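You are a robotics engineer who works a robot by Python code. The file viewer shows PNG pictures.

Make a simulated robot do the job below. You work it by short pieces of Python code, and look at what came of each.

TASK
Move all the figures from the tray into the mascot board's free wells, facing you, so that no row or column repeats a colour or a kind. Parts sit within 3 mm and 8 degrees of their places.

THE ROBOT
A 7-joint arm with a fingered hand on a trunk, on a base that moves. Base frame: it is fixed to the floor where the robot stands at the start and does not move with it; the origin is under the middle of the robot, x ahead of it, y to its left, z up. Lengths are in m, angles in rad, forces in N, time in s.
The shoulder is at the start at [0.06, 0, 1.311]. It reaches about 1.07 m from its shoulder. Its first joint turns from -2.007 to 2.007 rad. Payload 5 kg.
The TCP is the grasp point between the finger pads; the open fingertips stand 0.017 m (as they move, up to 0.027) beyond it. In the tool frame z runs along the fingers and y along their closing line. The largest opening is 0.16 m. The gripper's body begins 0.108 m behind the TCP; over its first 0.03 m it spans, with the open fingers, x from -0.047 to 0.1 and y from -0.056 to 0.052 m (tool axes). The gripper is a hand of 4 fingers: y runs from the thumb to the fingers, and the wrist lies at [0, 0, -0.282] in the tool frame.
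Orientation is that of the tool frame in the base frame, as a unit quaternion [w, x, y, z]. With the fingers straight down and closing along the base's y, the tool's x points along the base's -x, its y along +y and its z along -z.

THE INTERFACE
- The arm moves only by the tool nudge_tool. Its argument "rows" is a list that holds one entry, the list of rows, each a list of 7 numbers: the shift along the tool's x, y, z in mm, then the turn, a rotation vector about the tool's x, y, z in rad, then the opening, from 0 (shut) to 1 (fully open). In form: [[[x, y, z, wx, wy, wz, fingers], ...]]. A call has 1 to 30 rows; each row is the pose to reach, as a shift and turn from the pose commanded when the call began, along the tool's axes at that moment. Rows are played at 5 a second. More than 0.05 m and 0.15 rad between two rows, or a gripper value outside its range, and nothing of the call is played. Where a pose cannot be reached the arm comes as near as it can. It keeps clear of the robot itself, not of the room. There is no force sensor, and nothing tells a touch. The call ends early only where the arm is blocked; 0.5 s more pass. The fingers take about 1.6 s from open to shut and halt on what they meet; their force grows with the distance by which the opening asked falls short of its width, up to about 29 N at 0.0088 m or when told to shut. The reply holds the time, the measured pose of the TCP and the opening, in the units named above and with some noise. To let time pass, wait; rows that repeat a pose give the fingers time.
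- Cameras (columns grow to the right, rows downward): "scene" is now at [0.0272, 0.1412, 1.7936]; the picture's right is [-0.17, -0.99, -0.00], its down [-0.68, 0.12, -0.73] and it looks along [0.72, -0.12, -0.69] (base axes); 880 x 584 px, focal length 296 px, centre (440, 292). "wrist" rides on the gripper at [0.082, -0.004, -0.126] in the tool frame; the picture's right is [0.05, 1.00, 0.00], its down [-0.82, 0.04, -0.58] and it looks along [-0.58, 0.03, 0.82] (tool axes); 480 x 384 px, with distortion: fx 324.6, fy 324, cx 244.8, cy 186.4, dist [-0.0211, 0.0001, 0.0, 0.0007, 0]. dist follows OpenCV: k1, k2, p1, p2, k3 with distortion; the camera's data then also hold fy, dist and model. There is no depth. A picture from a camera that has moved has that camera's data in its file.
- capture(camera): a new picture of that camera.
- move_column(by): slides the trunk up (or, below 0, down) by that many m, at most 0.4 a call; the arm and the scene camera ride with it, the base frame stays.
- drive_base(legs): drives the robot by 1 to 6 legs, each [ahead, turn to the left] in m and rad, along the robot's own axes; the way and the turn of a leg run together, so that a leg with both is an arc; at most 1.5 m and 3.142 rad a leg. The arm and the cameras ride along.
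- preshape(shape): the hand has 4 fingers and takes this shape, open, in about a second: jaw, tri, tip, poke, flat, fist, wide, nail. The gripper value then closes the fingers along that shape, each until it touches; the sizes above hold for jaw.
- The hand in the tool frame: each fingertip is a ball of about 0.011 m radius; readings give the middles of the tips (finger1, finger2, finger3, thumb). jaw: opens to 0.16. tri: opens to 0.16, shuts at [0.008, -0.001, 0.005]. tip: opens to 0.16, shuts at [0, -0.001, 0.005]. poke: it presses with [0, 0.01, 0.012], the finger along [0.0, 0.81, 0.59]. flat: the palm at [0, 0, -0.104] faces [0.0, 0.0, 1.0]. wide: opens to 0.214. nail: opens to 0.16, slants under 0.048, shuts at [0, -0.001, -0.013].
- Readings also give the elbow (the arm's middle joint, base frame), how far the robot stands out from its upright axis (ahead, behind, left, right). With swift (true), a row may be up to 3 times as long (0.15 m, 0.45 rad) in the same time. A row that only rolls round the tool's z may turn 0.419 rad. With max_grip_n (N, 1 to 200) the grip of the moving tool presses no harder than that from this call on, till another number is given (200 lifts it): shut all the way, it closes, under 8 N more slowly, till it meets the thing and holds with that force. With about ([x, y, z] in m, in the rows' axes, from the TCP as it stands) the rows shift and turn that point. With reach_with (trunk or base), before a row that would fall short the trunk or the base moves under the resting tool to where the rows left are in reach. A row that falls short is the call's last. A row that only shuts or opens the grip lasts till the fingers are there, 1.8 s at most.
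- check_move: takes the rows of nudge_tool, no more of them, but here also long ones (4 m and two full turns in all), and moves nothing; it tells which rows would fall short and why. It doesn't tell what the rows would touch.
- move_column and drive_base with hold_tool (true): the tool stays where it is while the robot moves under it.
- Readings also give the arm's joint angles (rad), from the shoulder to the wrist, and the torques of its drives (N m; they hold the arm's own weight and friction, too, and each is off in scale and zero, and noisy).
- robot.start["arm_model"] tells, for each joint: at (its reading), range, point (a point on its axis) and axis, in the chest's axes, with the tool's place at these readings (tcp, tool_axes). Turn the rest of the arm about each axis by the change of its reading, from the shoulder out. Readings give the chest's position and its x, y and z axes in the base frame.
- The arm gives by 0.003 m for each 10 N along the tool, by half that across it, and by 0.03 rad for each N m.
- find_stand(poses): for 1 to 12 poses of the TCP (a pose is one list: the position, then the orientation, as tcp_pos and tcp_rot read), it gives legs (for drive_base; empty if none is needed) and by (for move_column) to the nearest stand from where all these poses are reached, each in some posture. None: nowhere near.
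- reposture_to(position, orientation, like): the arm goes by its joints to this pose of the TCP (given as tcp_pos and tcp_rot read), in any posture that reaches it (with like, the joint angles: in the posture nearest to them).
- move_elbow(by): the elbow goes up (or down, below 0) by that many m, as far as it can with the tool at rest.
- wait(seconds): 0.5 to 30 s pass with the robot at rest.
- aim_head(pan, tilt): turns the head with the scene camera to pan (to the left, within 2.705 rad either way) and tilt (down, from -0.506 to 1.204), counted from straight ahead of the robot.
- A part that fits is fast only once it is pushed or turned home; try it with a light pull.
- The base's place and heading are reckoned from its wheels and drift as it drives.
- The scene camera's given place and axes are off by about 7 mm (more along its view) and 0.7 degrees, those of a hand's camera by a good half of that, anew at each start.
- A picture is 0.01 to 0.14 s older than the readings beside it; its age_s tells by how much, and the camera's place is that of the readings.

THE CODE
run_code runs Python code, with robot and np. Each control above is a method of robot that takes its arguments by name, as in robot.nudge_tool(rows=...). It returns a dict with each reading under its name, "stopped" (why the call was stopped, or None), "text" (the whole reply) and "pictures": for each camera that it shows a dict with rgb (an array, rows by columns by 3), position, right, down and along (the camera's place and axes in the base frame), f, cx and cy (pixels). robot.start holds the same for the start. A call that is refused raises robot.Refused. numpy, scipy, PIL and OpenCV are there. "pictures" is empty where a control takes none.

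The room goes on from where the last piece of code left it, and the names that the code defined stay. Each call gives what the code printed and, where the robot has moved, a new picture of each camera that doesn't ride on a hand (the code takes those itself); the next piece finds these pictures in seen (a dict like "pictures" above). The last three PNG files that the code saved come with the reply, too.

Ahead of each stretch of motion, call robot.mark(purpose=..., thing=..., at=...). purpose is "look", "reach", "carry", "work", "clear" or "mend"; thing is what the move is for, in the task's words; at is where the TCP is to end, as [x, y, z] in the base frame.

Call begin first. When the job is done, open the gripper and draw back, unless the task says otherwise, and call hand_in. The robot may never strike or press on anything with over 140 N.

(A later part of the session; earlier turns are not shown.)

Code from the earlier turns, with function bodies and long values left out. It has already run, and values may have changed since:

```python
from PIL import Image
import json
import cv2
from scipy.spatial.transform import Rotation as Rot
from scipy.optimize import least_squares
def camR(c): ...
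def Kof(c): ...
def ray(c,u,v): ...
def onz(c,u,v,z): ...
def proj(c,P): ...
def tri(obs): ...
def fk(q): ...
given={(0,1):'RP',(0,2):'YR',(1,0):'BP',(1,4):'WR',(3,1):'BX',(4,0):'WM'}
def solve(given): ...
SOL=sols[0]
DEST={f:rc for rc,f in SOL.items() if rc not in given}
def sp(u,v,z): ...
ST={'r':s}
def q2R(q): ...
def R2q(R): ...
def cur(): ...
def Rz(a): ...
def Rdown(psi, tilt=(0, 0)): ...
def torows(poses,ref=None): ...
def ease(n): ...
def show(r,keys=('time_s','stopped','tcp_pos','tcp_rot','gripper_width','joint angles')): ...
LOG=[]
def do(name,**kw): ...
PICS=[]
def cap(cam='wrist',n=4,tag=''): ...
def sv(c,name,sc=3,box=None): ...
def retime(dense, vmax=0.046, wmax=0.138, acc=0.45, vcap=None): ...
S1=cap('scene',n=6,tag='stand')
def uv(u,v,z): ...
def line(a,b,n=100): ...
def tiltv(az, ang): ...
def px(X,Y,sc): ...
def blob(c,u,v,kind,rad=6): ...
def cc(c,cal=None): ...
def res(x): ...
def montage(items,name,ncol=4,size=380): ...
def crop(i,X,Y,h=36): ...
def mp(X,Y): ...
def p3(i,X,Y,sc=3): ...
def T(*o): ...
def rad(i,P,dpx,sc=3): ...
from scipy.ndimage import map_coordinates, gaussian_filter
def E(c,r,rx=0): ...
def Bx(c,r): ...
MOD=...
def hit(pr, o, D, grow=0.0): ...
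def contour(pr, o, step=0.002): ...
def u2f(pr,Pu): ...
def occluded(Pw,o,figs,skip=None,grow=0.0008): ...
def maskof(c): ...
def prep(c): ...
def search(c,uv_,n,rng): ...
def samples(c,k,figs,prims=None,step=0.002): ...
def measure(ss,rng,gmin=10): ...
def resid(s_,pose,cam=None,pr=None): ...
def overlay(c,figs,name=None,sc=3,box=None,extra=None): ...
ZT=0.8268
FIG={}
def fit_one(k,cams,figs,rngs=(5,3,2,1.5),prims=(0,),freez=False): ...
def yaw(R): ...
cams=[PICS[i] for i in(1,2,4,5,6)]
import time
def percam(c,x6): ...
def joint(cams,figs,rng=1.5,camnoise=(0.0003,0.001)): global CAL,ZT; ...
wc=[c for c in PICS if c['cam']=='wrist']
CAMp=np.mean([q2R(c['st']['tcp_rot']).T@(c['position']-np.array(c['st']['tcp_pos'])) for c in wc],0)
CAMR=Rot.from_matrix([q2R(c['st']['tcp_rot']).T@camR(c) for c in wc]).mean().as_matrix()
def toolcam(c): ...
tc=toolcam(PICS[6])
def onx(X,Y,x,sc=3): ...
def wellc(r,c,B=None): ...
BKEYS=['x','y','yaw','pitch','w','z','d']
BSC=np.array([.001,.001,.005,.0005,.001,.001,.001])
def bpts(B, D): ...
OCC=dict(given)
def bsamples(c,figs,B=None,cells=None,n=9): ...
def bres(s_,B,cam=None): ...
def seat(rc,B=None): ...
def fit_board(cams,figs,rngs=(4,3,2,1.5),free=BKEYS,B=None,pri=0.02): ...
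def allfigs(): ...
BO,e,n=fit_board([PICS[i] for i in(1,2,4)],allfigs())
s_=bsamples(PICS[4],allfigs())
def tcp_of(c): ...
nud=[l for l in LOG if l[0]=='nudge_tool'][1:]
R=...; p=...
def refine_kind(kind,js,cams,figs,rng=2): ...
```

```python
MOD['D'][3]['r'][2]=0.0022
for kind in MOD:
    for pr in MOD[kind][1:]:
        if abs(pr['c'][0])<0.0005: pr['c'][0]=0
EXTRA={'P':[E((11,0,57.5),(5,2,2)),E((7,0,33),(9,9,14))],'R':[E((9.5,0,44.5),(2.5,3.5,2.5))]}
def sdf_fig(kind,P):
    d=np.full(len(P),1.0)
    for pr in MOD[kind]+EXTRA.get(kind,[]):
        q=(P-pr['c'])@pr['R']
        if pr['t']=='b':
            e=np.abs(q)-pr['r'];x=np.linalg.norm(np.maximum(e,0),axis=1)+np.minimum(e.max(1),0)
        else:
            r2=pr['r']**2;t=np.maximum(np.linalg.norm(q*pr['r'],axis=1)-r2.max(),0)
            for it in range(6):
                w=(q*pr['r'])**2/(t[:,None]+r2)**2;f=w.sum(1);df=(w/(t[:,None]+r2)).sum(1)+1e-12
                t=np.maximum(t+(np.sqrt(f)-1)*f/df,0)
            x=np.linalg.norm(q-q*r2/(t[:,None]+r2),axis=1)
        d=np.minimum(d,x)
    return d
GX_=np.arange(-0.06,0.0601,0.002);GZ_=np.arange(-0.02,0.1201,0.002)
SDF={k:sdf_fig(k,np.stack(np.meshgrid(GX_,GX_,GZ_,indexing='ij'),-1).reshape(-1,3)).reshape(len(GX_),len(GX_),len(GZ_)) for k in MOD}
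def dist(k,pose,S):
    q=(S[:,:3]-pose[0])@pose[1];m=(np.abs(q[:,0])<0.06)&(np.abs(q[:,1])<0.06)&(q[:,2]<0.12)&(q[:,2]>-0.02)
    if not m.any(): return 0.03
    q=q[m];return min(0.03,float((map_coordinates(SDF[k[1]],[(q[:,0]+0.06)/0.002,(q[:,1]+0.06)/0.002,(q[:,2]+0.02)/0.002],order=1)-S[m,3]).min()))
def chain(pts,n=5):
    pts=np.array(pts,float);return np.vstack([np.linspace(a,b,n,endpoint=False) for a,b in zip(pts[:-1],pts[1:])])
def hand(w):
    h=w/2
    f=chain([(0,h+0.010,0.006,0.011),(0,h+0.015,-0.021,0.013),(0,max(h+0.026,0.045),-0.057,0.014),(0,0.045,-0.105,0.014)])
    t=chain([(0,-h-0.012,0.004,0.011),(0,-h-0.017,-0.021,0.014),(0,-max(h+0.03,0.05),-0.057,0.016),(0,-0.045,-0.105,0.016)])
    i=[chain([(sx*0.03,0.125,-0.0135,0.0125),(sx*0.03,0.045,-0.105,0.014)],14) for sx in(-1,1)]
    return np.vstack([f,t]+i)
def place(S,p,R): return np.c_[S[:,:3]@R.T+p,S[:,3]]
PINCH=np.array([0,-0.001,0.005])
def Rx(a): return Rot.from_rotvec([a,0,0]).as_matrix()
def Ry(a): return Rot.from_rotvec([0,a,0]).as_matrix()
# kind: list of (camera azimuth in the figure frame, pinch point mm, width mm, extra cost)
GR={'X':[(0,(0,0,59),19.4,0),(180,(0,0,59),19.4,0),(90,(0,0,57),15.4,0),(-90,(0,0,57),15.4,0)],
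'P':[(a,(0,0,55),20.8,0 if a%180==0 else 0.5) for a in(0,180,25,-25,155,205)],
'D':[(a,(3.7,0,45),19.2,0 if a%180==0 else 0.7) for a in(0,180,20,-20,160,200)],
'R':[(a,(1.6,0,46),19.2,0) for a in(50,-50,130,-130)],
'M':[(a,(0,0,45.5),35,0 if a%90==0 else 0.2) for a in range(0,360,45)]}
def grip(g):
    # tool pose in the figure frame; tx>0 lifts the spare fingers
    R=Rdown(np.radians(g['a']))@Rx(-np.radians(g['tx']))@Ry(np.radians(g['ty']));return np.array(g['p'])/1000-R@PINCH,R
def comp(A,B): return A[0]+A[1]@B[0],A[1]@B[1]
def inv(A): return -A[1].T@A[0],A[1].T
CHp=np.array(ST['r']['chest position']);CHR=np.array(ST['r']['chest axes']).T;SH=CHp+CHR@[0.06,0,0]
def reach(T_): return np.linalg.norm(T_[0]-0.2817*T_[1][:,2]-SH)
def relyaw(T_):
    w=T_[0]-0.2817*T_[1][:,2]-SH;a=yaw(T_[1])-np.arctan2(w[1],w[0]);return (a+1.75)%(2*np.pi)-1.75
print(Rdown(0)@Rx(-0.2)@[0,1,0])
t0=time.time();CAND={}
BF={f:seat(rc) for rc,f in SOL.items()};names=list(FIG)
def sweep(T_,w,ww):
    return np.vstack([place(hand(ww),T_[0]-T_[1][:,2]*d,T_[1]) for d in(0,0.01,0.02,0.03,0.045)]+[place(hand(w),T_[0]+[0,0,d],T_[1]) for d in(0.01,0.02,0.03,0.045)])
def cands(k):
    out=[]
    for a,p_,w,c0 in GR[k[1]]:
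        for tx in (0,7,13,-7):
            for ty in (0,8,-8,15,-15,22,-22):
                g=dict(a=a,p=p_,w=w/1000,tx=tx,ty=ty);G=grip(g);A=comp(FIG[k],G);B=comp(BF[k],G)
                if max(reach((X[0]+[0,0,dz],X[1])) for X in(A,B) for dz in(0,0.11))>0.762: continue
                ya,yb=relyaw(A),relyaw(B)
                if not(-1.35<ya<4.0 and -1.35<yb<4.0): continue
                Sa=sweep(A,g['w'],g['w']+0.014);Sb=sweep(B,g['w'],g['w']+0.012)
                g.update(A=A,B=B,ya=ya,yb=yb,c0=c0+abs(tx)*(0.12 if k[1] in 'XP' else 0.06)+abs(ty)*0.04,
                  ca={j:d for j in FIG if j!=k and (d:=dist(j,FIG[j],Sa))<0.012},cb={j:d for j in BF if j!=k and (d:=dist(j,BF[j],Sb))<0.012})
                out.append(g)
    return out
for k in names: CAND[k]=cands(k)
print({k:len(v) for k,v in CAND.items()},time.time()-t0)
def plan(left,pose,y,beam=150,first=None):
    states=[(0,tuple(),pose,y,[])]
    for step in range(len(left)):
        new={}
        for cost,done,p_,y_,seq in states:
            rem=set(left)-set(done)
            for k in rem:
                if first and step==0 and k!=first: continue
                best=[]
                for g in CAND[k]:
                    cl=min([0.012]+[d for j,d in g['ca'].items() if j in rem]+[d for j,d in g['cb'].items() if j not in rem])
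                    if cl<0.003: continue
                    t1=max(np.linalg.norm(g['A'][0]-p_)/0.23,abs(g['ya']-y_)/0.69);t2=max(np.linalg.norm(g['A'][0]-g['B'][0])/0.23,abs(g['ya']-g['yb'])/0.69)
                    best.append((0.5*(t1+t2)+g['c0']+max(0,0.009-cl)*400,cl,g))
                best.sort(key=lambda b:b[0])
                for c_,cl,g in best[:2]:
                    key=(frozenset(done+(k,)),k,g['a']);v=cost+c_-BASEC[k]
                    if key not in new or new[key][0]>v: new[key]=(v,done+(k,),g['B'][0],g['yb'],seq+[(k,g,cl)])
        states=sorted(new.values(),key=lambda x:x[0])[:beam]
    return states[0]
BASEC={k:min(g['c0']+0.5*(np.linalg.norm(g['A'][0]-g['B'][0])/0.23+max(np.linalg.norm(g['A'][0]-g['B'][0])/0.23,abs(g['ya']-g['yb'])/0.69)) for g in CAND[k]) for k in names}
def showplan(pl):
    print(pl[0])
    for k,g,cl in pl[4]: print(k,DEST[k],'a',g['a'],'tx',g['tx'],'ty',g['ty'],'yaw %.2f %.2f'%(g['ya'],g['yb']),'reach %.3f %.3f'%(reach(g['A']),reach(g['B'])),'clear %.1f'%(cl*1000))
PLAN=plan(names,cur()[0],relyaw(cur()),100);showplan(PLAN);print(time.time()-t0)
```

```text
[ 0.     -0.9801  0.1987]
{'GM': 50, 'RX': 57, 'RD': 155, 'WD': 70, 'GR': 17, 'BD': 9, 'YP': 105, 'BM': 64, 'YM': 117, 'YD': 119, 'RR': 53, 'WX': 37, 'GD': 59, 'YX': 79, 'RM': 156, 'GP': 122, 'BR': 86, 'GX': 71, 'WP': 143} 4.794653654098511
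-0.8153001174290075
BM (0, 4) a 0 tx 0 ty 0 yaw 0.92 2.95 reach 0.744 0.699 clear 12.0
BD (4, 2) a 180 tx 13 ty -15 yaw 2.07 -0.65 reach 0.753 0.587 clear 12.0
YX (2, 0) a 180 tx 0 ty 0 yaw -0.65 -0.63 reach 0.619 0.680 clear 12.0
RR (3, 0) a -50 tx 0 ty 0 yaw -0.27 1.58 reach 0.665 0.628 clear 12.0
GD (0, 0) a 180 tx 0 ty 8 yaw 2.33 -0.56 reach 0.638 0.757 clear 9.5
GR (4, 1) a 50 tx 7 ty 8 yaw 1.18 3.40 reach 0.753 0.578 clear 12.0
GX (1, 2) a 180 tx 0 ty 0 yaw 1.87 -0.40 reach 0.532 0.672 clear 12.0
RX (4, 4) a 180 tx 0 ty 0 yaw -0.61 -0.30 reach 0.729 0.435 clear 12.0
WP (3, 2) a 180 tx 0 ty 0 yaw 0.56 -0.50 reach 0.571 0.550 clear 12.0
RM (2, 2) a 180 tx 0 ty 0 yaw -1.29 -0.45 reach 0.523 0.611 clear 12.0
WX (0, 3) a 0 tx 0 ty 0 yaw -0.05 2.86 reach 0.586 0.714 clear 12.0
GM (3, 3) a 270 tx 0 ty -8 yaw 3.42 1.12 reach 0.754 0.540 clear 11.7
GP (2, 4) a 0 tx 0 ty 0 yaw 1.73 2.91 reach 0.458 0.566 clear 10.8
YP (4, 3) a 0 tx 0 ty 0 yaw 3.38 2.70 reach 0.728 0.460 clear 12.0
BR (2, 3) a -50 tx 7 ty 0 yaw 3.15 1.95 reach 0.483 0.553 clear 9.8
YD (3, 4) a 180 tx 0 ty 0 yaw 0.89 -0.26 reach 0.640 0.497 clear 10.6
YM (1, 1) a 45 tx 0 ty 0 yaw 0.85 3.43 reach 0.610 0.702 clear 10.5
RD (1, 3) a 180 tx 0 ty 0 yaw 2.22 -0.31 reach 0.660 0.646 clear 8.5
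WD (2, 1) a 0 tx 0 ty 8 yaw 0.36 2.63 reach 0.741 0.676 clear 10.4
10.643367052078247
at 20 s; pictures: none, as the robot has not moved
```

```python
# tracked commanded pose: REL is the product of all rows since the trunk was set; OFF0 the pose at that time
REL=(np.zeros(3),np.eye(3));TRK=[(REL,tcp_of(PICS[2]))]
def rowT(row): row=np.array(row);return row[:3]/1000,Rot.from_rotvec(row[3:6]).as_matrix()
for l,i in zip(nud,(4,5,6)): REL=comp(REL,rowT(l[1]['rows'][0][-1]));TRK.append((REL,tcp_of(PICS[i])))
OFF0=TRK[0][1]
def refit_off():
    global OFF0
    def mk(x): return OFF0[0]+x[:3]*0.001,Rot.from_rotvec(x[3:]*0.001).as_matrix()@OFF0[1]
    def f(x):
        o=[]
        for rel,m in TRK:
            c=comp(mk(x),rel);o+=[(c[0]-m[0])/0.0006,Rot.from_matrix(c[1]@m[1].T).as_rotvec()/0.003]
        return np.concatenate(o)
    OFF0=mk(least_squares(f,np.zeros(6),loss='soft_l1').x)
refit_off()
def CMD(): return comp(OFF0,REL)
GCMD=1.0
def play(poses,check=True,**kw):
    global REL,GCMD
    rows=torows(poses,CMD());assert len(rows)<=30,len(rows)
    if check:
        t=robot.check_move(rows=[rows])['text'];assert t.startswith('every'),t
    r=do('nudge_tool',rows=[rows],**kw);REL=comp(REL,rowT(rows[-1]));GCMD=rows[-1][6]
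    extra=[l for l in r['text'].split('\n') if l.split(':')[0] not in r or l.startswith('stopped')]
    print('t',r['time_s'],'rows',len(rows),'width',r['gripper_width'],'q',r['joint angles'],extra)
    assert not r['stopped'],r['text']
    return r
def snap(tag,w=None,track=True):
    c=cap(tag=tag,n=4);m=tcp_of(c);c['tcp']=m;c['cmd']=CMD()
    print(' pic',c['id'],'err mm',np.round((m[0]-c['cmd'][0])*1000,1),'mrad',np.round(Rot.from_matrix(m[1]@c['cmd'][1].T).as_rotvec()*1000,1))
    if track: TRK.append((REL,m))
    return c
def bez(a,b,c,n=25): t=np.linspace(0,1,n)[:,None];return (1-t)**2*a+2*t*(1-t)*b+t**2*c
def rounded(pts,cuts):
    pts=[np.array(p,float) for p in pts];out=[pts[0][None]];last=pts[0]
    for i in range(1,len(pts)-1):
        a,b,c=pts[i-1:i+2];la=np.linalg.norm(a-b);lc=np.linalg.norm(c-b)
        s1=b+(a-b)/la*min(cuts[i-1][0],la*(0.5 if i>1 else 0.999));s2=b+(c-b)/lc*min(cuts[i-1][1],lc*(0.5 if i<len(pts)-2 else 0.999))
        out+=[np.linspace(last,s1,30)[1:],bez(s1,b,s2)[1:]];last=s2
    out.append(np.linspace(last,pts[-1],30)[1:]);P=np.vstack(out)
    s_=np.r_[0,np.cumsum(np.linalg.norm(np.diff(P,axis=0),axis=1))];ss=np.linspace(0,s_[-1],300)
    return np.c_[[np.interp(ss,s_,P[:,k]) for k in range(3)]].T,ss
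def split(R):
    # R = tilt * Rdown(psi)
    z=R[:,2];ax=np.cross([0,0,-1.],z);n=np.linalg.norm(ax);tv=ax/n*np.arcsin(min(1,n)) if n>1e-9 else np.zeros(3)
    return yaw(Rot.from_rotvec(-tv).as_matrix()@R),tv[:2]
def path(A,B,via,cuts,g0,g1,hold=(0,0),slow=(0,0),gspan=(0.1,0.7)):
    P,ss=rounded([A[0]]+via+[B[0]],cuts);L=ss[-1]
    e=np.clip((ss-hold[0])/max(L-hold[0]-hold[1],1e-6),0,1);e=0.7*e+0.3*(e*e*(3-2*e))
    (pa,ta),(pb,tb)=split(A[1]),split(B[1])
    def az(T_): w=T_[0]-0.2817*T_[1][:,2]-SH;return np.arctan2(w[1],w[0])
    d=(relyaw(B)+az(B))-(relyaw(A)+az(A));pb+=2*np.pi*np.round((pa+d-pb)/(2*np.pi))
    eg=np.clip((ss/L-gspan[0])/(gspan[1]-gspan[0]),0,1)
    dense=[(P[i],Rdown(pa+(pb-pa)*e[i],ta+(tb-ta)*e[i]),g0+(g1-g0)*eg[i]) for i in range(len(P))]
    vcap=np.full(len(P),0.046)
    if slow[0]: vcap=np.minimum(vcap,slow[0]+ss*0.7)
    if slow[1]: vcap=np.minimum(vcap,slow[1]+(L-ss)*0.55)
    return retime(dense,vcap=vcap),dense
def clearance(dense,figs,held=None,skip=()):
    best=(0.03,None,None)
    for i in range(0,len(dense),3):
        p,R,g=dense[i];S=place(hand(max(g*0.16,held[2] if held else 0)),p,R)
        if held: S=np.vstack([S,place(HELDS,*comp((p,R),held[1]))])
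        for j,T_ in figs.items():
            if j in skip or np.linalg.norm(T_[0][:2]-p[:2])>0.2: continue
            d=dist(j,T_,S)
            if d<best[0]: best=(d,j,i)
    return best
HELDS=np.array([(x,y,z,0.0) for x in np.linspace(-.0167,.0167,5) for y in np.linspace(-.0167,.0167,5) for z in(0,0.015)]+[(x,0,z,0.013) for x in(-0.008,0.01) for z in(0.028,0.043)])
k='RX';g=[g for g in CAND[k] if g['a']==0 and g['tx']==0 and g['ty']==0][0];print(g['ca'],g['cb'],g['ya'],g['yb'])
A=CMD();B=(g['A'][0]+[0,0,0.03],g['A'][1])
poses,dense=path(A,B,[np.r_[B[0][:2],A[0][2]]],[(0.06,0.04)],1.0,0.036/0.16,hold=(0,0.01),gspan=(0,0.9))
print(len(poses),clearance(dense,allfigs()))
robot.mark(purpose='reach',thing='red robot figure',at=g['A'][0].tolist())
r=play(poses);print(r['fingertips']);c=snap('pre RX');overlay(c,allfigs(),'w.png')
```

```text
{} {} 2.5314162521340577 2.8386938436377136
8 (0.01918670185308109, 'RX', 297)
t 21.9 rows 8 width 0.0604 q [0.209, 1.227, 0.757, 0.948, -1.171, 1.426, -1.047] []
[[0.0304, 0.125, -0.015], [-0.0001, 0.0319, 0.0062], [-0.0297, 0.1246, -0.0154], [-0.0003, -0.0505, 0.0054]]
 pic 7 err mm [ 1.8  1.8 -0.6] mrad [ 2.4 -2.9 -3.4]
at 22 s; pictures: scene, w.png
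```

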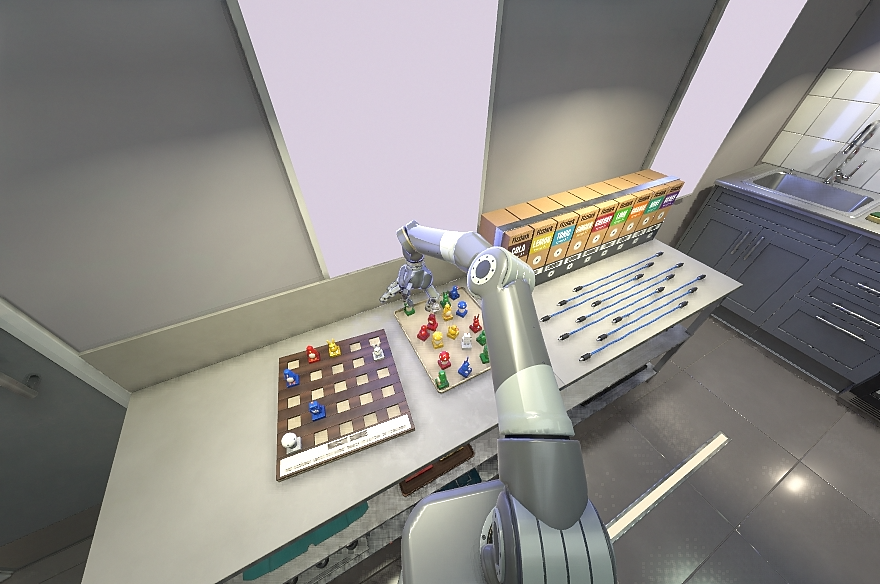

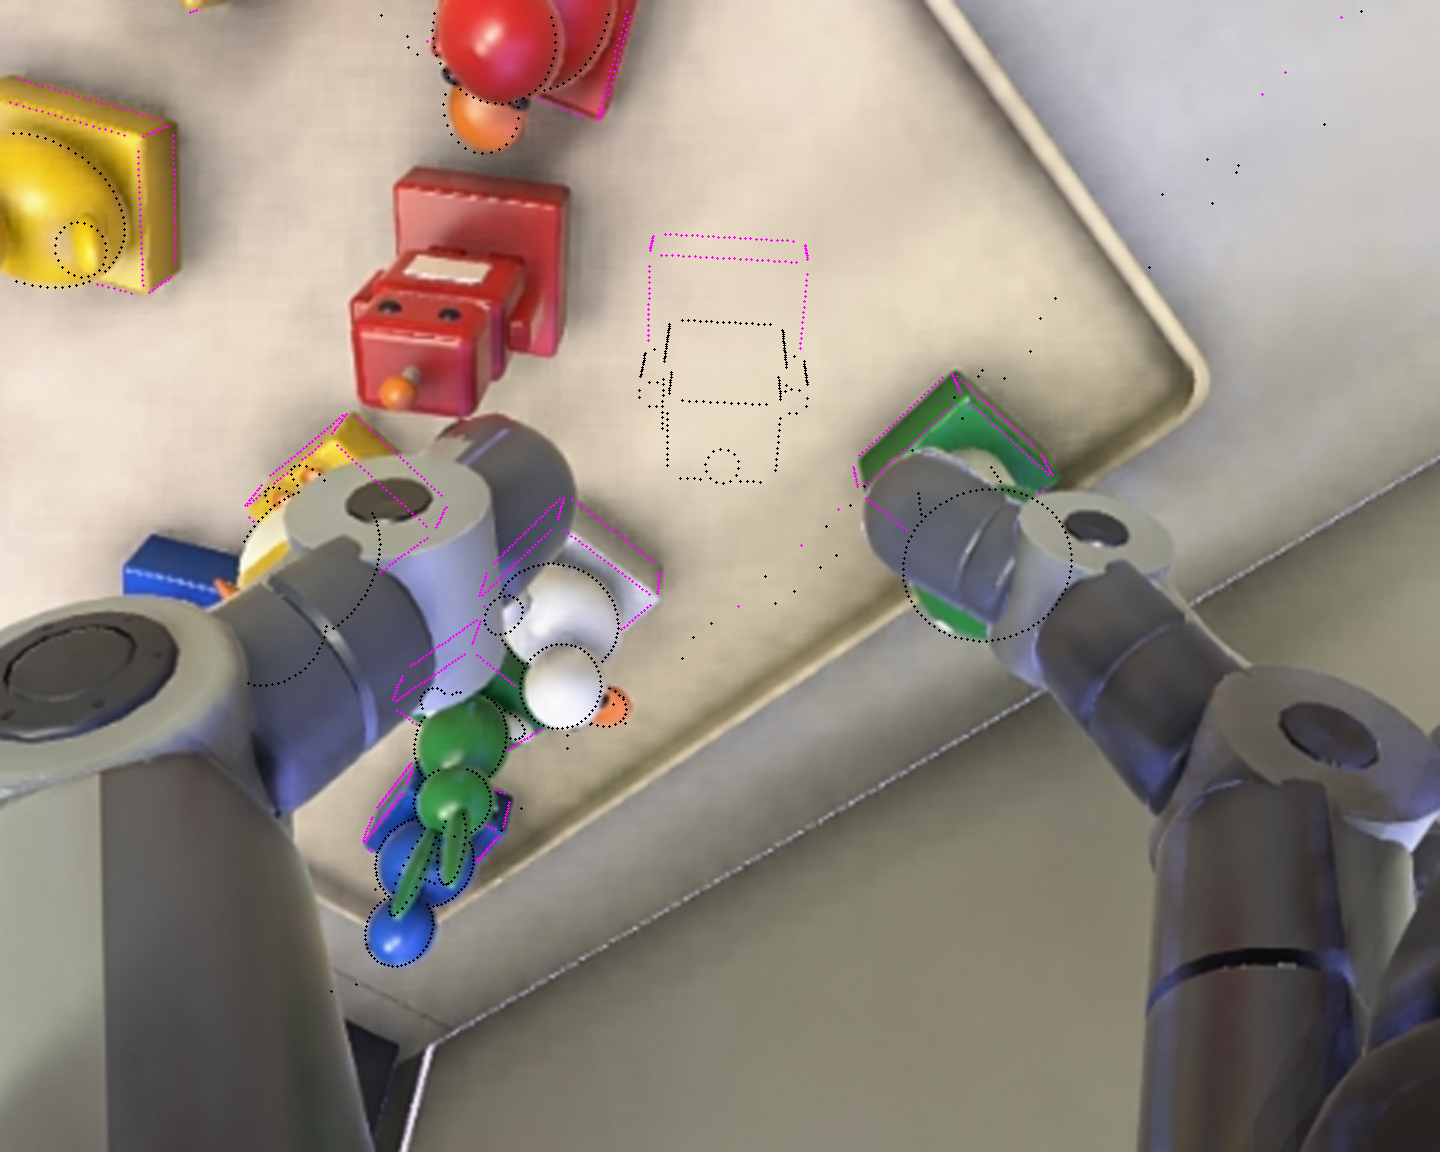

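```python
def fingermask(c,tips=None,w=None):
    # from the finger model, generous
    tc=toolcam(c);S=hand(w);m=np.zeros((384,480),np.uint8)
    S=S[np.abs(S[:,0])<0.001];S=np.vstack([S,(S[1:]+S[:-1])[np.sign(S[1:,1])==np.sign(S[:-1,1])]/2])
    a=proj(tc,S[:,:3]);z=(S[:,:3]-tc['position'])@tc['along']
    for (u,v),zz,s_ in zip(a,z,S):
        rr=s_[3]*(1.08 if s_[2]>-0.005 else 1.3)
        cv2.circle(m,(int(round(u)),int(round(v))),int(325*rr/zz+2),1,-1)
    return m
c=PICS[7];c['mask']=fingermask(c,w=0.040)
OLD={k:v for k,v in FIG.items()}
P=onz(*p3(7,480,265),ZT+0.015);P[2]=ZT;FIG['RX']=(P,FIG['RX'][1])
print(fit_one('RX',[c],FIG,(8,6,4,3,2,1.5),prims=(0,1,2,3)),FIG['RX'][0],np.degrees(yaw(FIG['RX'][1])),'moved',FIG['RX'][0]-OLD['RX'][0])
for k in('GM','YD','RD','WD','BD','GR'):
    f2=dict(FIG);fit_one(k,[c],f2,(3,2,1.5),prims=(0,1,2));print(k,(f2[k][0]-FIG[k][0])*1000,np.degrees(yaw(f2[k][1])-yaw(FIG[k][1])))
tc=toolcam(c);print(onx(505,480,0),onx(928,520,0),onx(388,500,0.013),onx(1097,528,0.012),onx(85,668,0.014),onx(1328,735,0.012))
im=np.array(overlay(c,allfigs()));cs,_=cv2.findContours(cv2.resize(c['mask'],None,fx=3,fy=3),cv2.RETR_LIST,cv2.CHAIN_APPROX_NONE);cv2.drawContours(im,cs,-1,(0,255,0),1);Image.fromarray(im).save('w.png')
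S2=cap('scene',n=5,tag='after shift')
a=Image.fromarray(S1['rgb']).crop((260,270,540,490)).resize((840,660),Image.BICUBIC);b=Image.fromarray(S2['rgb']).crop((260,270,540,490)).resize((840,660),Image.BICUBIC)
M=Image.new('RGB',(1680,660));M.paste(a,(0,0));M.paste(b,(840,0));M.save('s.png')
```

```text
(np.float64(0.2090245115446407), 168) [ 0.8176 -0.4007  0.8248] 120.86735177834773 moved [-0.0489 -0.0223  0.    ]
GM [0.5988 1.4318 0.    ] -0.13573242337524702
YD [0.6894 1.2269 0.    ] 0.31474903613324423
RD [0.4163 0.4354 0.    ] 1.0227394649142636
WD [1.0155 0.6942 0.    ] 1.1457461720507618
BD [0.668  0.5755 0.    ] -0.11993504633148623
numpy/_core/fromnumeric.py:3860: RuntimeWarning: Mean of empty slice.
  return _methods._mean(a, axis=axis, dtype=dtype,
numpy/_core/_methods.py:144: RuntimeWarning: invalid value encountered in scalar divide
  ret = ret.dtype.type(ret / rcount)
GR [0. 0. 0.] 0.0
[ 0.     -0.0382  0.0108] [0.     0.0291 0.0054] [ 0.013  -0.0467 -0.0174] [ 0.012   0.047  -0.0137] [ 0.014  -0.066  -0.0526] [ 0.012   0.0597 -0.0519]
at 22 s; pictures: w.png, s.png
```

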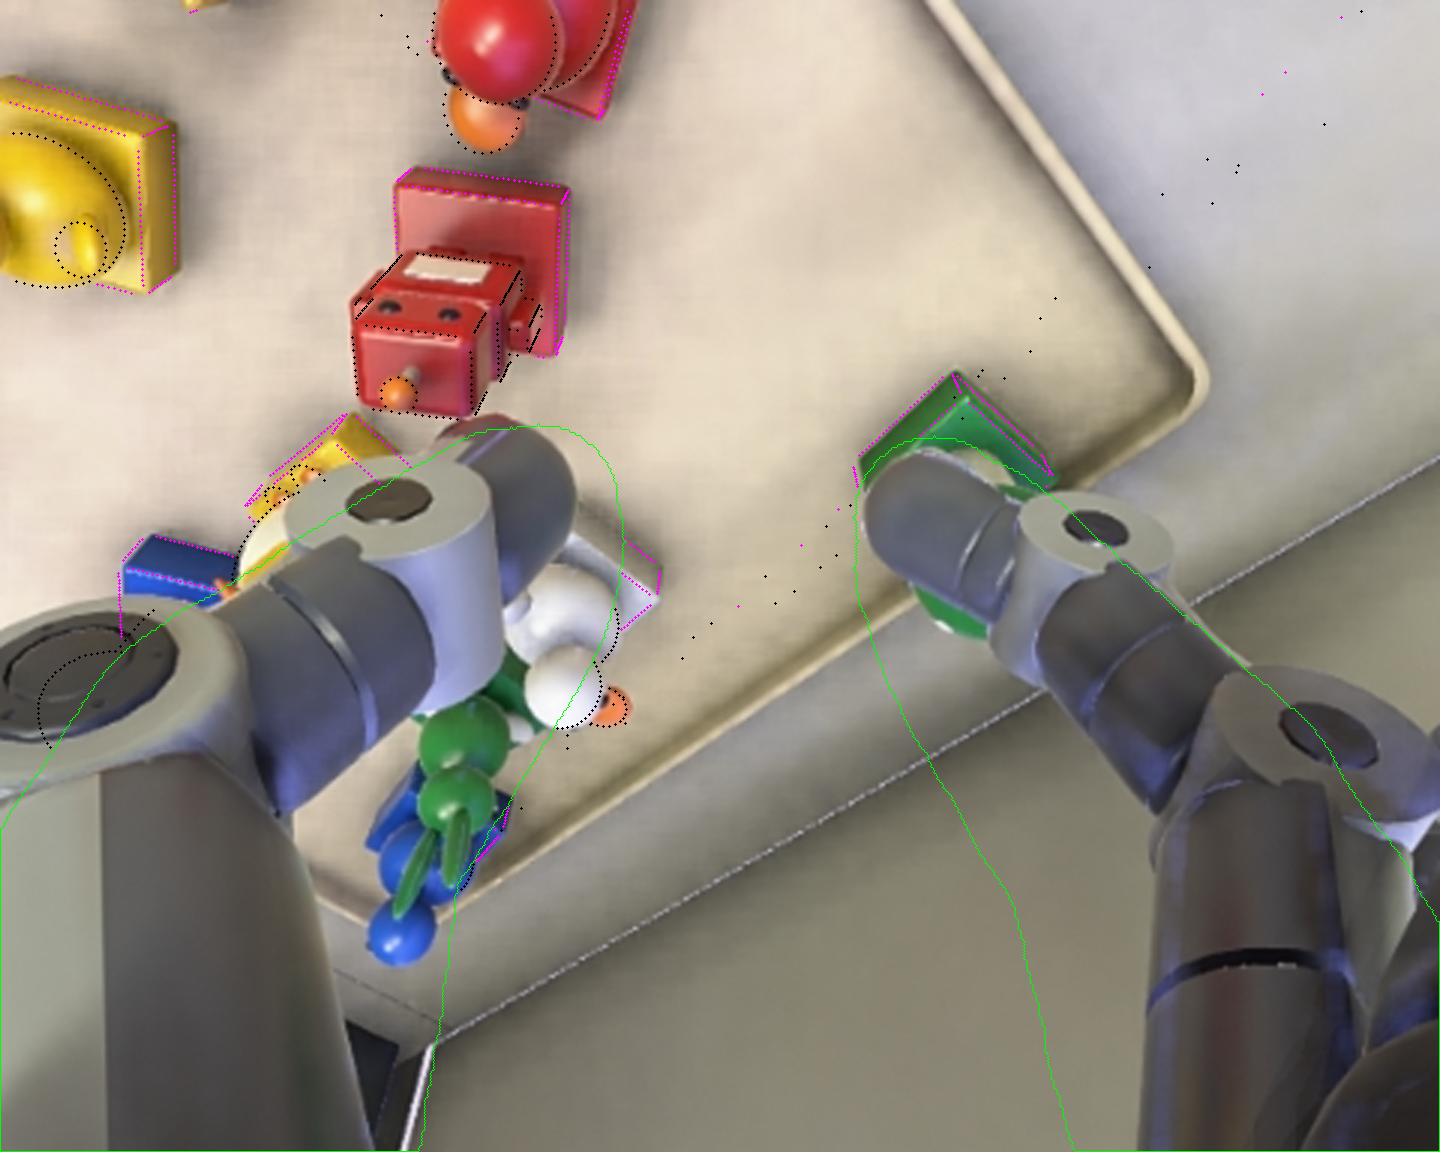

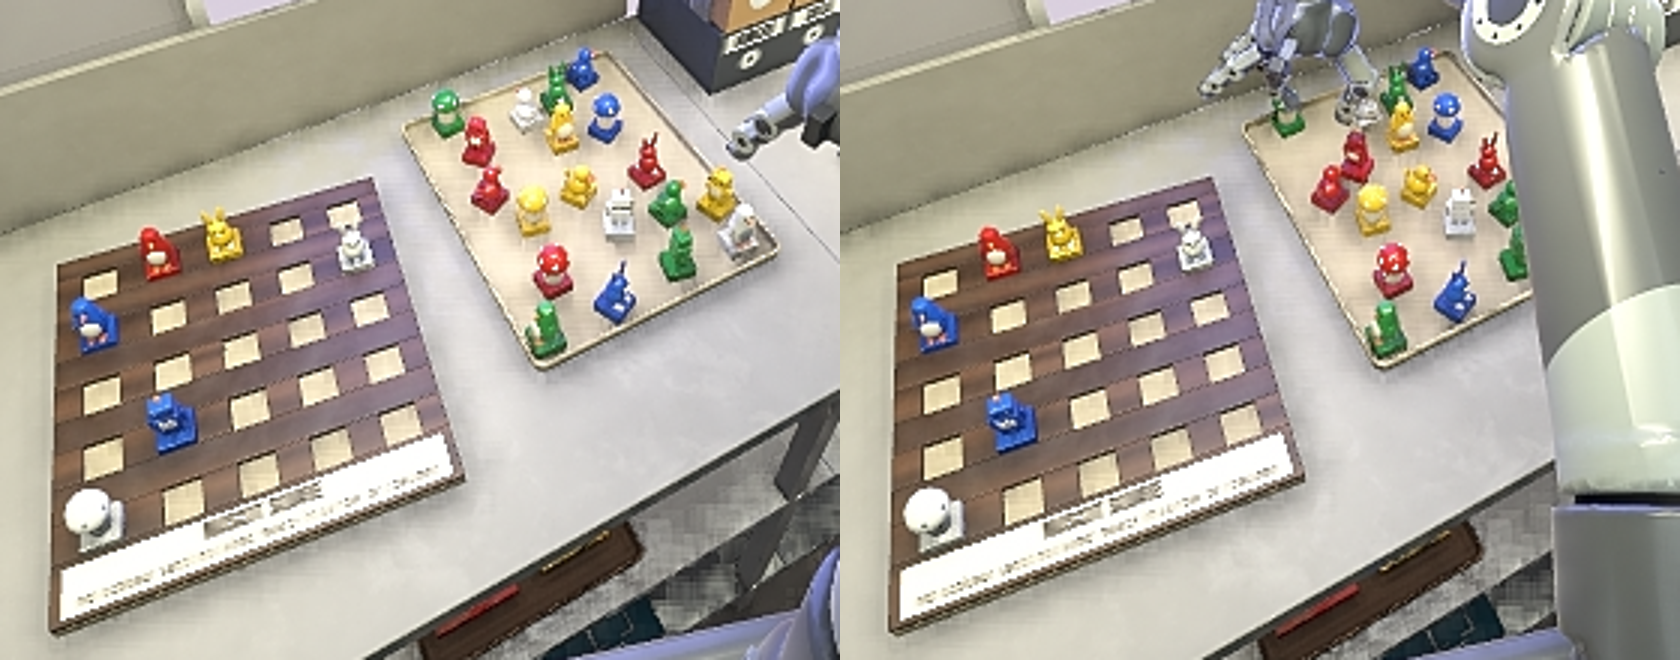

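```python
import re
def tips_now():
    t=robot.check_move(rows=[[[0,0,0,0,0,0,GCMD]]])['text'];a=np.array(json.loads(re.search(r'\[\[.*\]\]',t).group(0)));p,R=CMD();return (a-p)@R
print(tips_now())
c=snap('pre RX 2',track=False);print(np.abs(c['rgb'].astype(float)-PICS[7]['rgb']).mean(),c['position']-PICS[7]['position'],c['age_s'])
r=robot.capture(camera='wrist');print({k:v for k,v in r.items() if k!='pictures'})
sv(c,'w.png',3)
```

```text
[[ 0.0292  0.126  -0.0152]
 [-0.0006  0.0299  0.0068]
 [-0.0304  0.1253 -0.0152]
 [-0.0009 -0.0353  0.0058]]
 pic 9 err mm [ 1.8  1.8 -0.6] mrad [ 2.4 -2.9 -3.4]
3.9289442274305557 [0. 0. 0.] 0.085
{'stopped': None, 'text': 'taken', 'taken': ''}
at 22 s; pictures: scene, w.png
```

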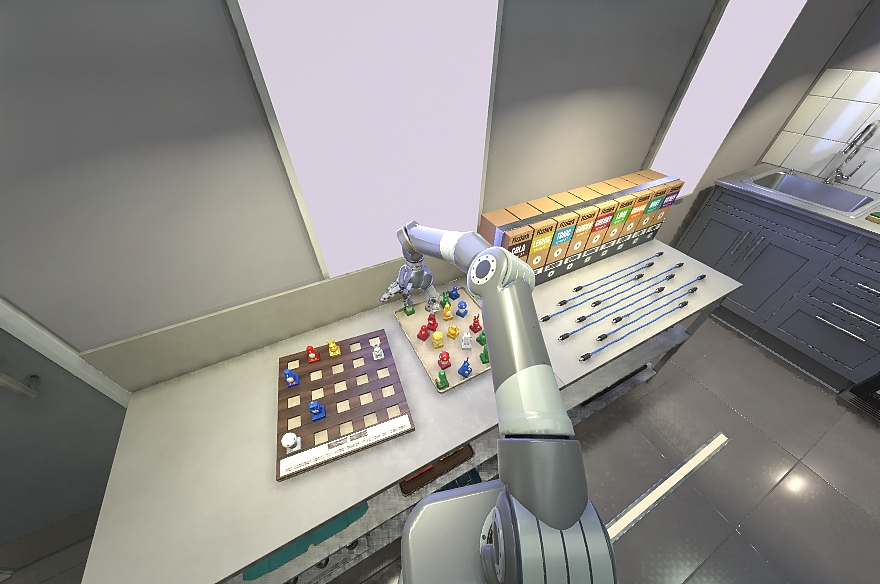

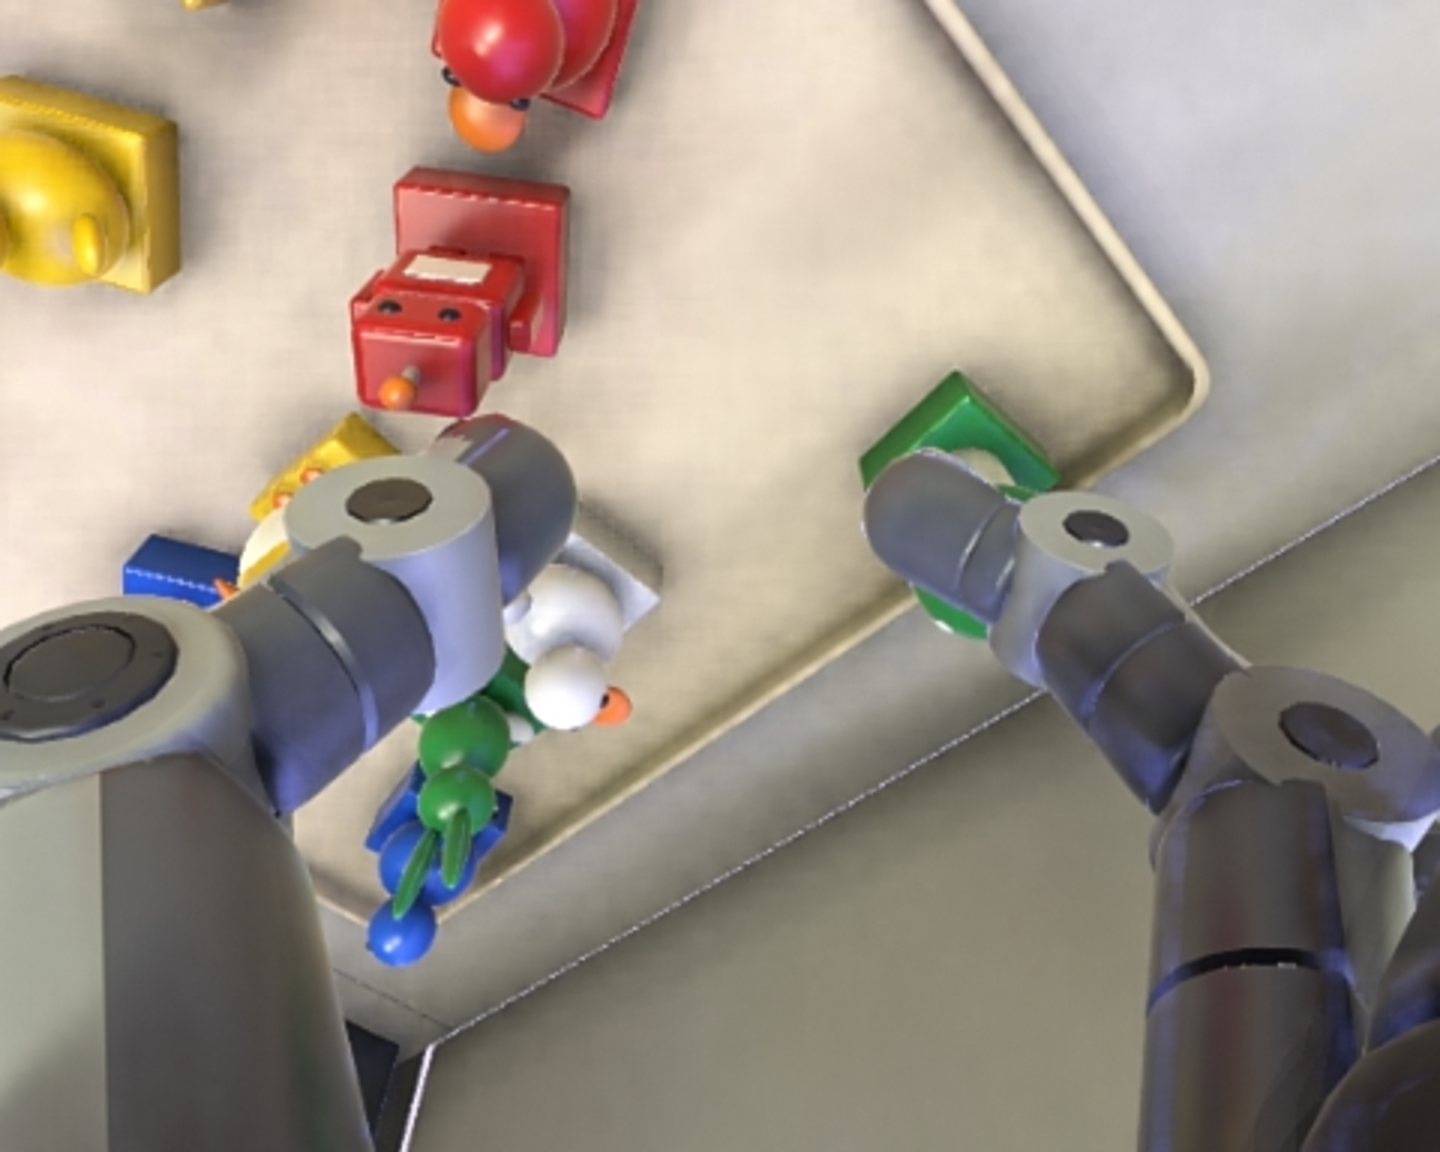

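```python
def hand(w):
    h=w/2
    f=chain([(0,h+0.010,0.006,0.011),(0,h+0.028,-0.014,0.0125),(0,0.060+0.5*(h-0.019),-0.052,0.015),(0,0.045,-0.105,0.015)],6)
    t=chain([(0,-h-0.012,0.005,0.011),(0,-h-0.028,-0.017,0.0138),(0,-0.066-0.5*(h-0.020),-0.052,0.018),(0,-0.045,-0.105,0.018)],6)
    i=[chain([(sx*0.03,0.1255,-0.015,0.0125),(sx*0.03,0.045,-0.105,0.014)],14) for sx in(-1,1)]
    return np.vstack([f,t]+i)
def fingermask(c,w):
    tc=toolcam(c);S=hand(w);m=np.zeros((384,480),np.uint8)
    S=S[np.abs(S[:,0])<0.001];S=np.vstack([S,(S[1:]+S[:-1])[np.sign(S[1:,1])==np.sign(S[:-1,1])]/2])
    for s_ in S:
        sph=dict(t='e',c=s_[:3],r=np.full(3,s_[3]*(1.05 if s_[2]>-0.005 else 1.25)+0.001),R=np.eye(3))
        Pu,_,_=contour(sph,tc['position'],0.004);a=proj({**tc,'dist':None,'fy':324.},u2f(sph,Pu))
        cv2.fillConvexPoly(m,cv2.convexHull(np.clip(a,-2000,2000).round().astype(np.int32)),1)
    return m
_proj=proj
def proj(c,P):
    P=np.atleast_2d(P);a=_proj(c,P);q=(P-np.array(c['position']))@camR(c)
    a[(q[:,2]<=0.005)|(np.hypot(q[:,0],q[:,1])>2.6*q[:,2])]=-5000
    return a
def fingermask(c,w):
    tc=toolcam(c);S=hand(w);S=S[np.abs(S[:,0])<0.001];S=np.vstack([S,(S[1:]+S[:-1])[np.sign(S[1:,1])==np.sign(S[:-1,1])]/2])
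    yy,xx=np.mgrid[0:384,0:480];D=np.stack([(xx-tc['cx'])/tc['f'],(yy-tc['cy'])/tc['fy'],np.ones(xx.shape)],-1)@camR(tc).T;D/=np.linalg.norm(D,axis=2)[...,None]
    m=np.zeros((384,480),bool)
    for s_ in S:
        v=s_[:3]-tc['position'];rr=s_[3]*(1.03 if s_[2]>-0.005 else 1.25)+0.0012;m|=(v@v-(D@v)**2)<rr*rr
    return m.astype(np.uint8)
PICS[7]['mask']=fingermask(PICS[7],0.043)
GR={'X':[(0,(0,0,59),19.4,0),(180,(0,0,59),19.4,0),(90,(0,0,57.5),15.4,0),(-90,(0,0,57.5),15.4,0)],
'P':[(a,(0,0,55),20.8,0 if a%180==0 else 0.4) for a in(0,180,35,-35,145,215)],
'D':[(a,(3.7,0,45),19.2,0 if a%180==0 else 0.7) for a in(0,180,20,-20,160,200)],
'R':[(a,(1.6,0,46),19.4,0 if a%180==0 else 0.3) for a in(0,180,40,-40,140,-140)],
'M':[(a,(0,0,46),35,0 if a%90==0 else 0.1) for a in range(0,360,45)]}
def cands(k):
    out=[]
    for a,p_,w,c0 in GR[k[1]]:
        for tx in (0,7,13,-7):
            for ty in (0,8,-8,15,-15,22,-22):
                g=dict(a=a,p=p_,w=w/1000,tx=tx,ty=ty);G=grip(g);A=comp(FIG[k],G);B=comp(BF[k],G)
                if max(reach((X[0]+[0,0,dz],X[1])) for X in(A,B) for dz in(0,0.11))>0.762: continue
                ya,yb=relyaw(A),relyaw(B)
                if not(-1.2<ya<3.9 and -1.2<yb<3.9): continue
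                Sa=sweep(A,g['w'],g['w']+0.012);Sb=sweep(B,g['w'],g['w']+0.011)
                g.update(A=A,B=B,ya=ya,yb=yb,c0=c0+abs(tx)*(0.12 if k[1] in 'XP' else 0.06)+abs(ty)*0.04,
                  ca={j:d for j in FIG if j!=k and (d:=dist(j,FIG[j],Sa))<0.012},cb={j:d for j in BF if j!=k and (d:=dist(j,BF[j],Sb))<0.012})
                out.append(g)
    return out
def replan(first=None,beam=120,only=None):
    global CAND,BASEC,PLAN,BF
    BF={f:seat(rc) for rc,f in SOL.items()}
    CAND={k:[g for g in cands(k) if not(only and k==first and any(g[a]!=b for a,b in only.items()))] for k in FIG}
    BASEC={k:min(g['c0']+0.5*(np.linalg.norm(g['A'][0]-g['B'][0])/0.23+max(np.linalg.norm(g['A'][0]-g['B'][0])/0.23,abs(g['ya']-g['yb'])/0.69)) for g in CAND[k]) for k in FIG}
    PLAN=plan(list(FIG),CMD()[0],relyaw(CMD()),beam,first);showplan(PLAN)
replan('RX',only=dict(a=0))
```

```text
9.780114501210068
RX (4, 4) a 0 tx 0 ty -8 yaw 2.47 2.81 reach 0.661 0.398 clear 11.9
GX (1, 2) a -90 tx 0 ty 0 yaw 3.44 1.17 reach 0.531 0.674 clear 9.2
BM (0, 4) a 0 tx 0 ty 0 yaw 0.92 2.95 reach 0.744 0.699 clear 11.9
GM (3, 3) a 270 tx 0 ty -8 yaw 3.42 1.12 reach 0.754 0.540 clear 12.0
YX (2, 0) a 0 tx 0 ty 0 yaw 2.49 2.51 reach 0.620 0.681 clear 9.3
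YP (4, 3) a 215 tx 0 ty 0 yaw 0.85 0.17 reach 0.729 0.460 clear 9.0
YM (1, 1) a 45 tx 0 ty 0 yaw 0.85 3.43 reach 0.610 0.702 clear 12.0
BD (4, 2) a 180 tx 13 ty -15 yaw 2.07 -0.65 reach 0.753 0.587 clear 9.3
BR (2, 3) a 140 tx 0 ty 0 yaw 0.11 -1.04 reach 0.484 0.583 clear 9.4
RR (3, 0) a -40 tx 0 ty 0 yaw -0.09 1.75 reach 0.666 0.628 clear 12.0
GR (4, 1) a 40 tx 0 ty 15 yaw 1.04 3.16 reach 0.761 0.606 clear 8.2
WP (3, 2) a 215 tx 0 ty 0 yaw 1.17 0.11 reach 0.571 0.551 clear 12.0
GP (2, 4) a 215 tx 0 ty 0 yaw -0.80 0.38 reach 0.456 0.566 clear 12.0
YD (3, 4) a 200 tx 0 ty 0 yaw 1.23 0.09 reach 0.640 0.498 clear 8.2
GD (0, 0) a 0 tx -7 ty -15 yaw -0.71 2.55 reach 0.638 0.749 clear 8.4
RD (1, 3) a 160 tx -7 ty 0 yaw 1.86 -0.61 reach 0.694 0.625 clear 6.9
WD (2, 1) a 0 tx 13 ty 0 yaw 0.26 2.69 reach 0.759 0.611 clear 8.6
WX (0, 3) a 180 tx -7 ty 0 yaw 3.03 -0.23 reach 0.589 0.705 clear 5.0
RM (2, 2) a 315 tx 7 ty 0 yaw 1.04 1.93 reach 0.495 0.580 clear 12.0
at 22 s; pictures: none, as the robot has not moved
```

```python
k='RX';g=[g for g in CAND[k] if g['a']==0 and g['tx']==0 and g['ty']==0][0];print(g['ca'],g['cb'])
A=CMD();B=g['A'];zt=A[0][2]+0.02
poses,dense=path(A,B,[np.r_[A[0][:2],zt],np.r_[B[0][:2],zt]],[(0.012,0.02),(0.02,0.018)],GCMD,0.033/0.16,hold=(0,0.02),slow=(0,0.008))
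print(len(poses),clearance(dense,allfigs(),skip=('RX',)),clearance(dense[:200],allfigs()),clearance(dense,allfigs()))
robot.mark(purpose='reach',thing='red robot figure',at=B[0].tolist())
r=play(poses);print(r['fingertips']);c=snap('at RX');c['mask']=fingermask(c,0.035);overlay(c,allfigs(),'w.png');print(tips_now())
```

```text
{'GM': 0.007592999591242319} {'YP': 0.007259980164631044}
5 (0.00829017279671861, 'GM', 297) (0.016117561234060683, 'RX', 0) (0.005449780352507618, 'RX', 297)
t 23.8 rows 5 width 0.0343 q [0.34, 1.189, 0.768, 1.166, -1.171, 1.279, -0.887] []
[[0.0302, 0.1241, -0.0135], [0.0011, 0.0268, 0.0058], [-0.0303, 0.1236, -0.015], [-0.0001, -0.03, 0.0032]]
 pic 10 err mm [ 1.8 -0.  -0.2] mrad [1.4 1.1 5.2]
[[ 0.0296  0.1243 -0.0142]
 [ 0.0001  0.0275  0.0068]
 [-0.0301  0.1248 -0.0142]
 [-0.0002 -0.0286  0.0048]]
at 24 s; pictures: scene, w.png
```

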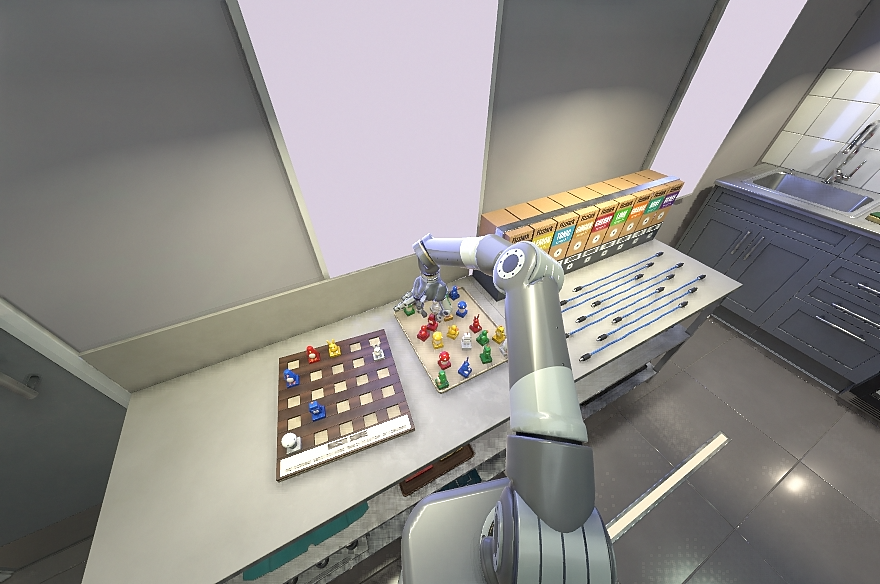

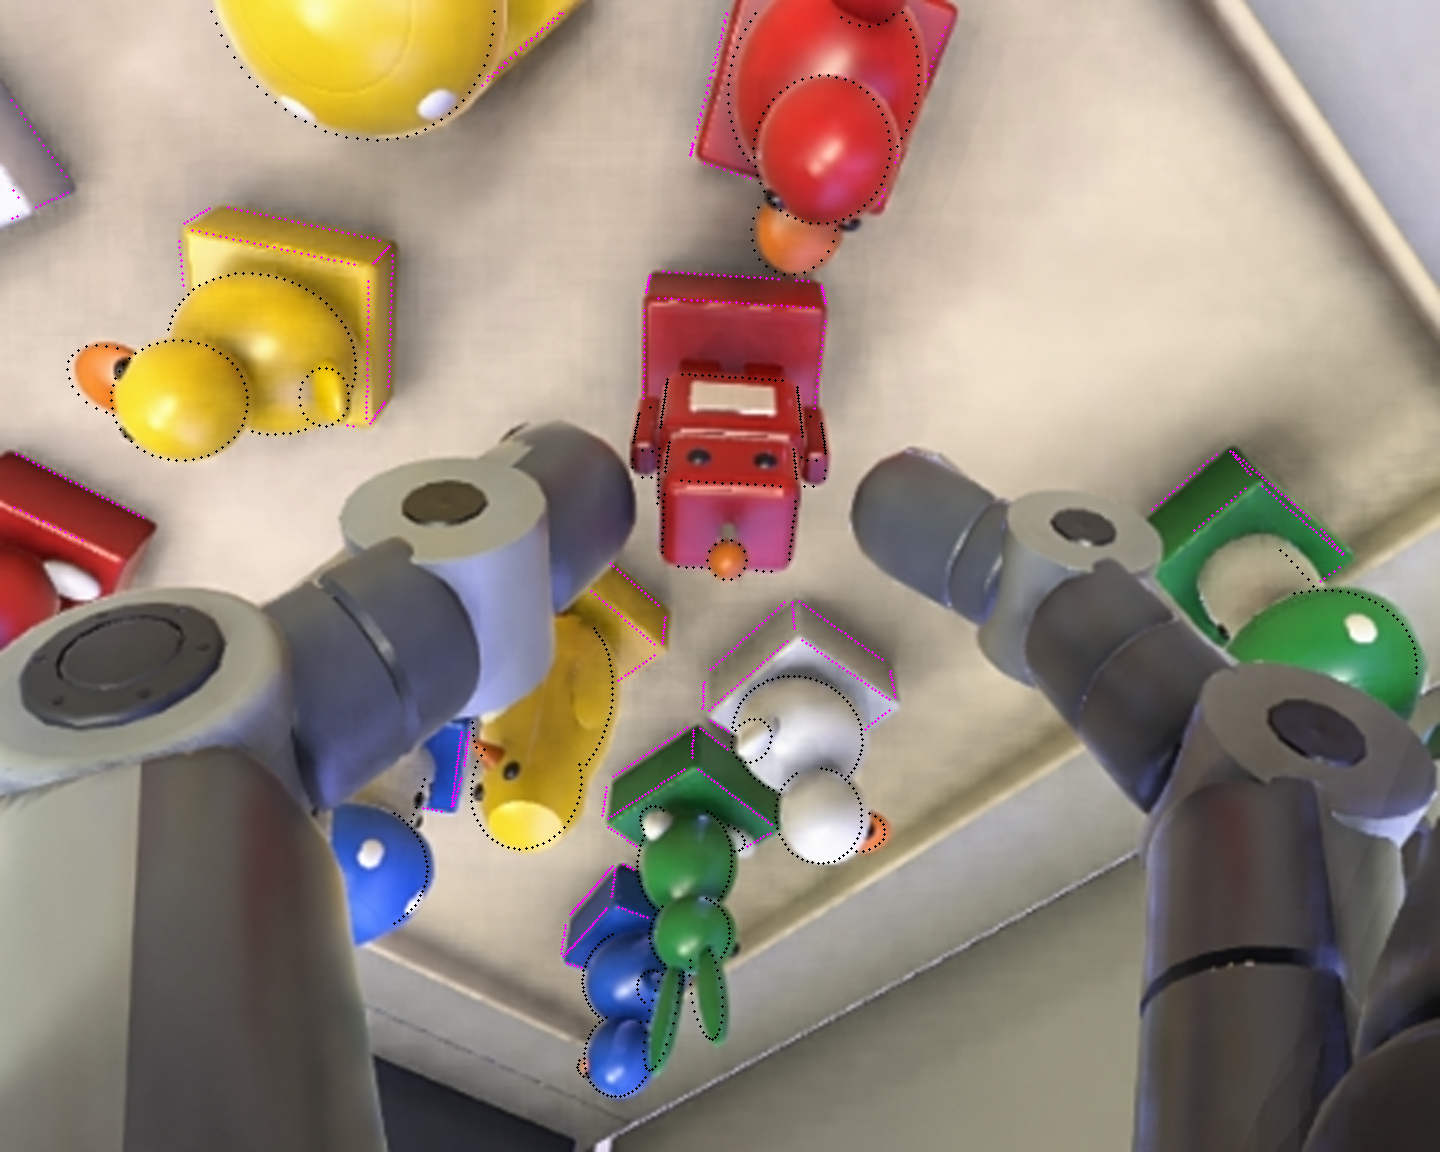

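```python
def true_tcp(c):
    return c['tcp']
f2=allfigs();print(fit_one('RX',[c],f2,(3,2,1.5),prims=(0,1,2,3)));T_=comp(inv(c['tcp']),f2['RX']);print('pinch point in tool',(T_[0]+T_[1]@[0,0,0.059])*1000,Rot.from_matrix(T_[1]@grip(g)[1]).as_rotvec()*57.3)
tc=toolcam(c)
im=cv2.resize(c['rgb'],None,fx=6,fy=6,interpolation=cv2.INTER_CUBIC)
for cen in ([0.0,0.0272,0.006],[0,-0.0293,0.004]):
    sph=dict(t='e',c=np.array(cen),r=np.full(3,0.011),R=np.eye(3));Pu,_,_=contour(sph,tc['position'],0.001)
    for a in proj(tc,u2f(sph,Pu)): cv2.circle(im,tuple(((a+0.5)*6-0.5).round().astype(int).tolist()),1,(0,255,0),-1)
Image.fromarray(im).crop((600,450,2400,1450)).save('w.png')
```

```text
(np.float64(0.25888723102089717), 121)
pinch point in tool [ 0.9509 -2.44    4.77  ] [-0.013  -0.1036  0.0572]
at 24 s; pictures: w.png
```

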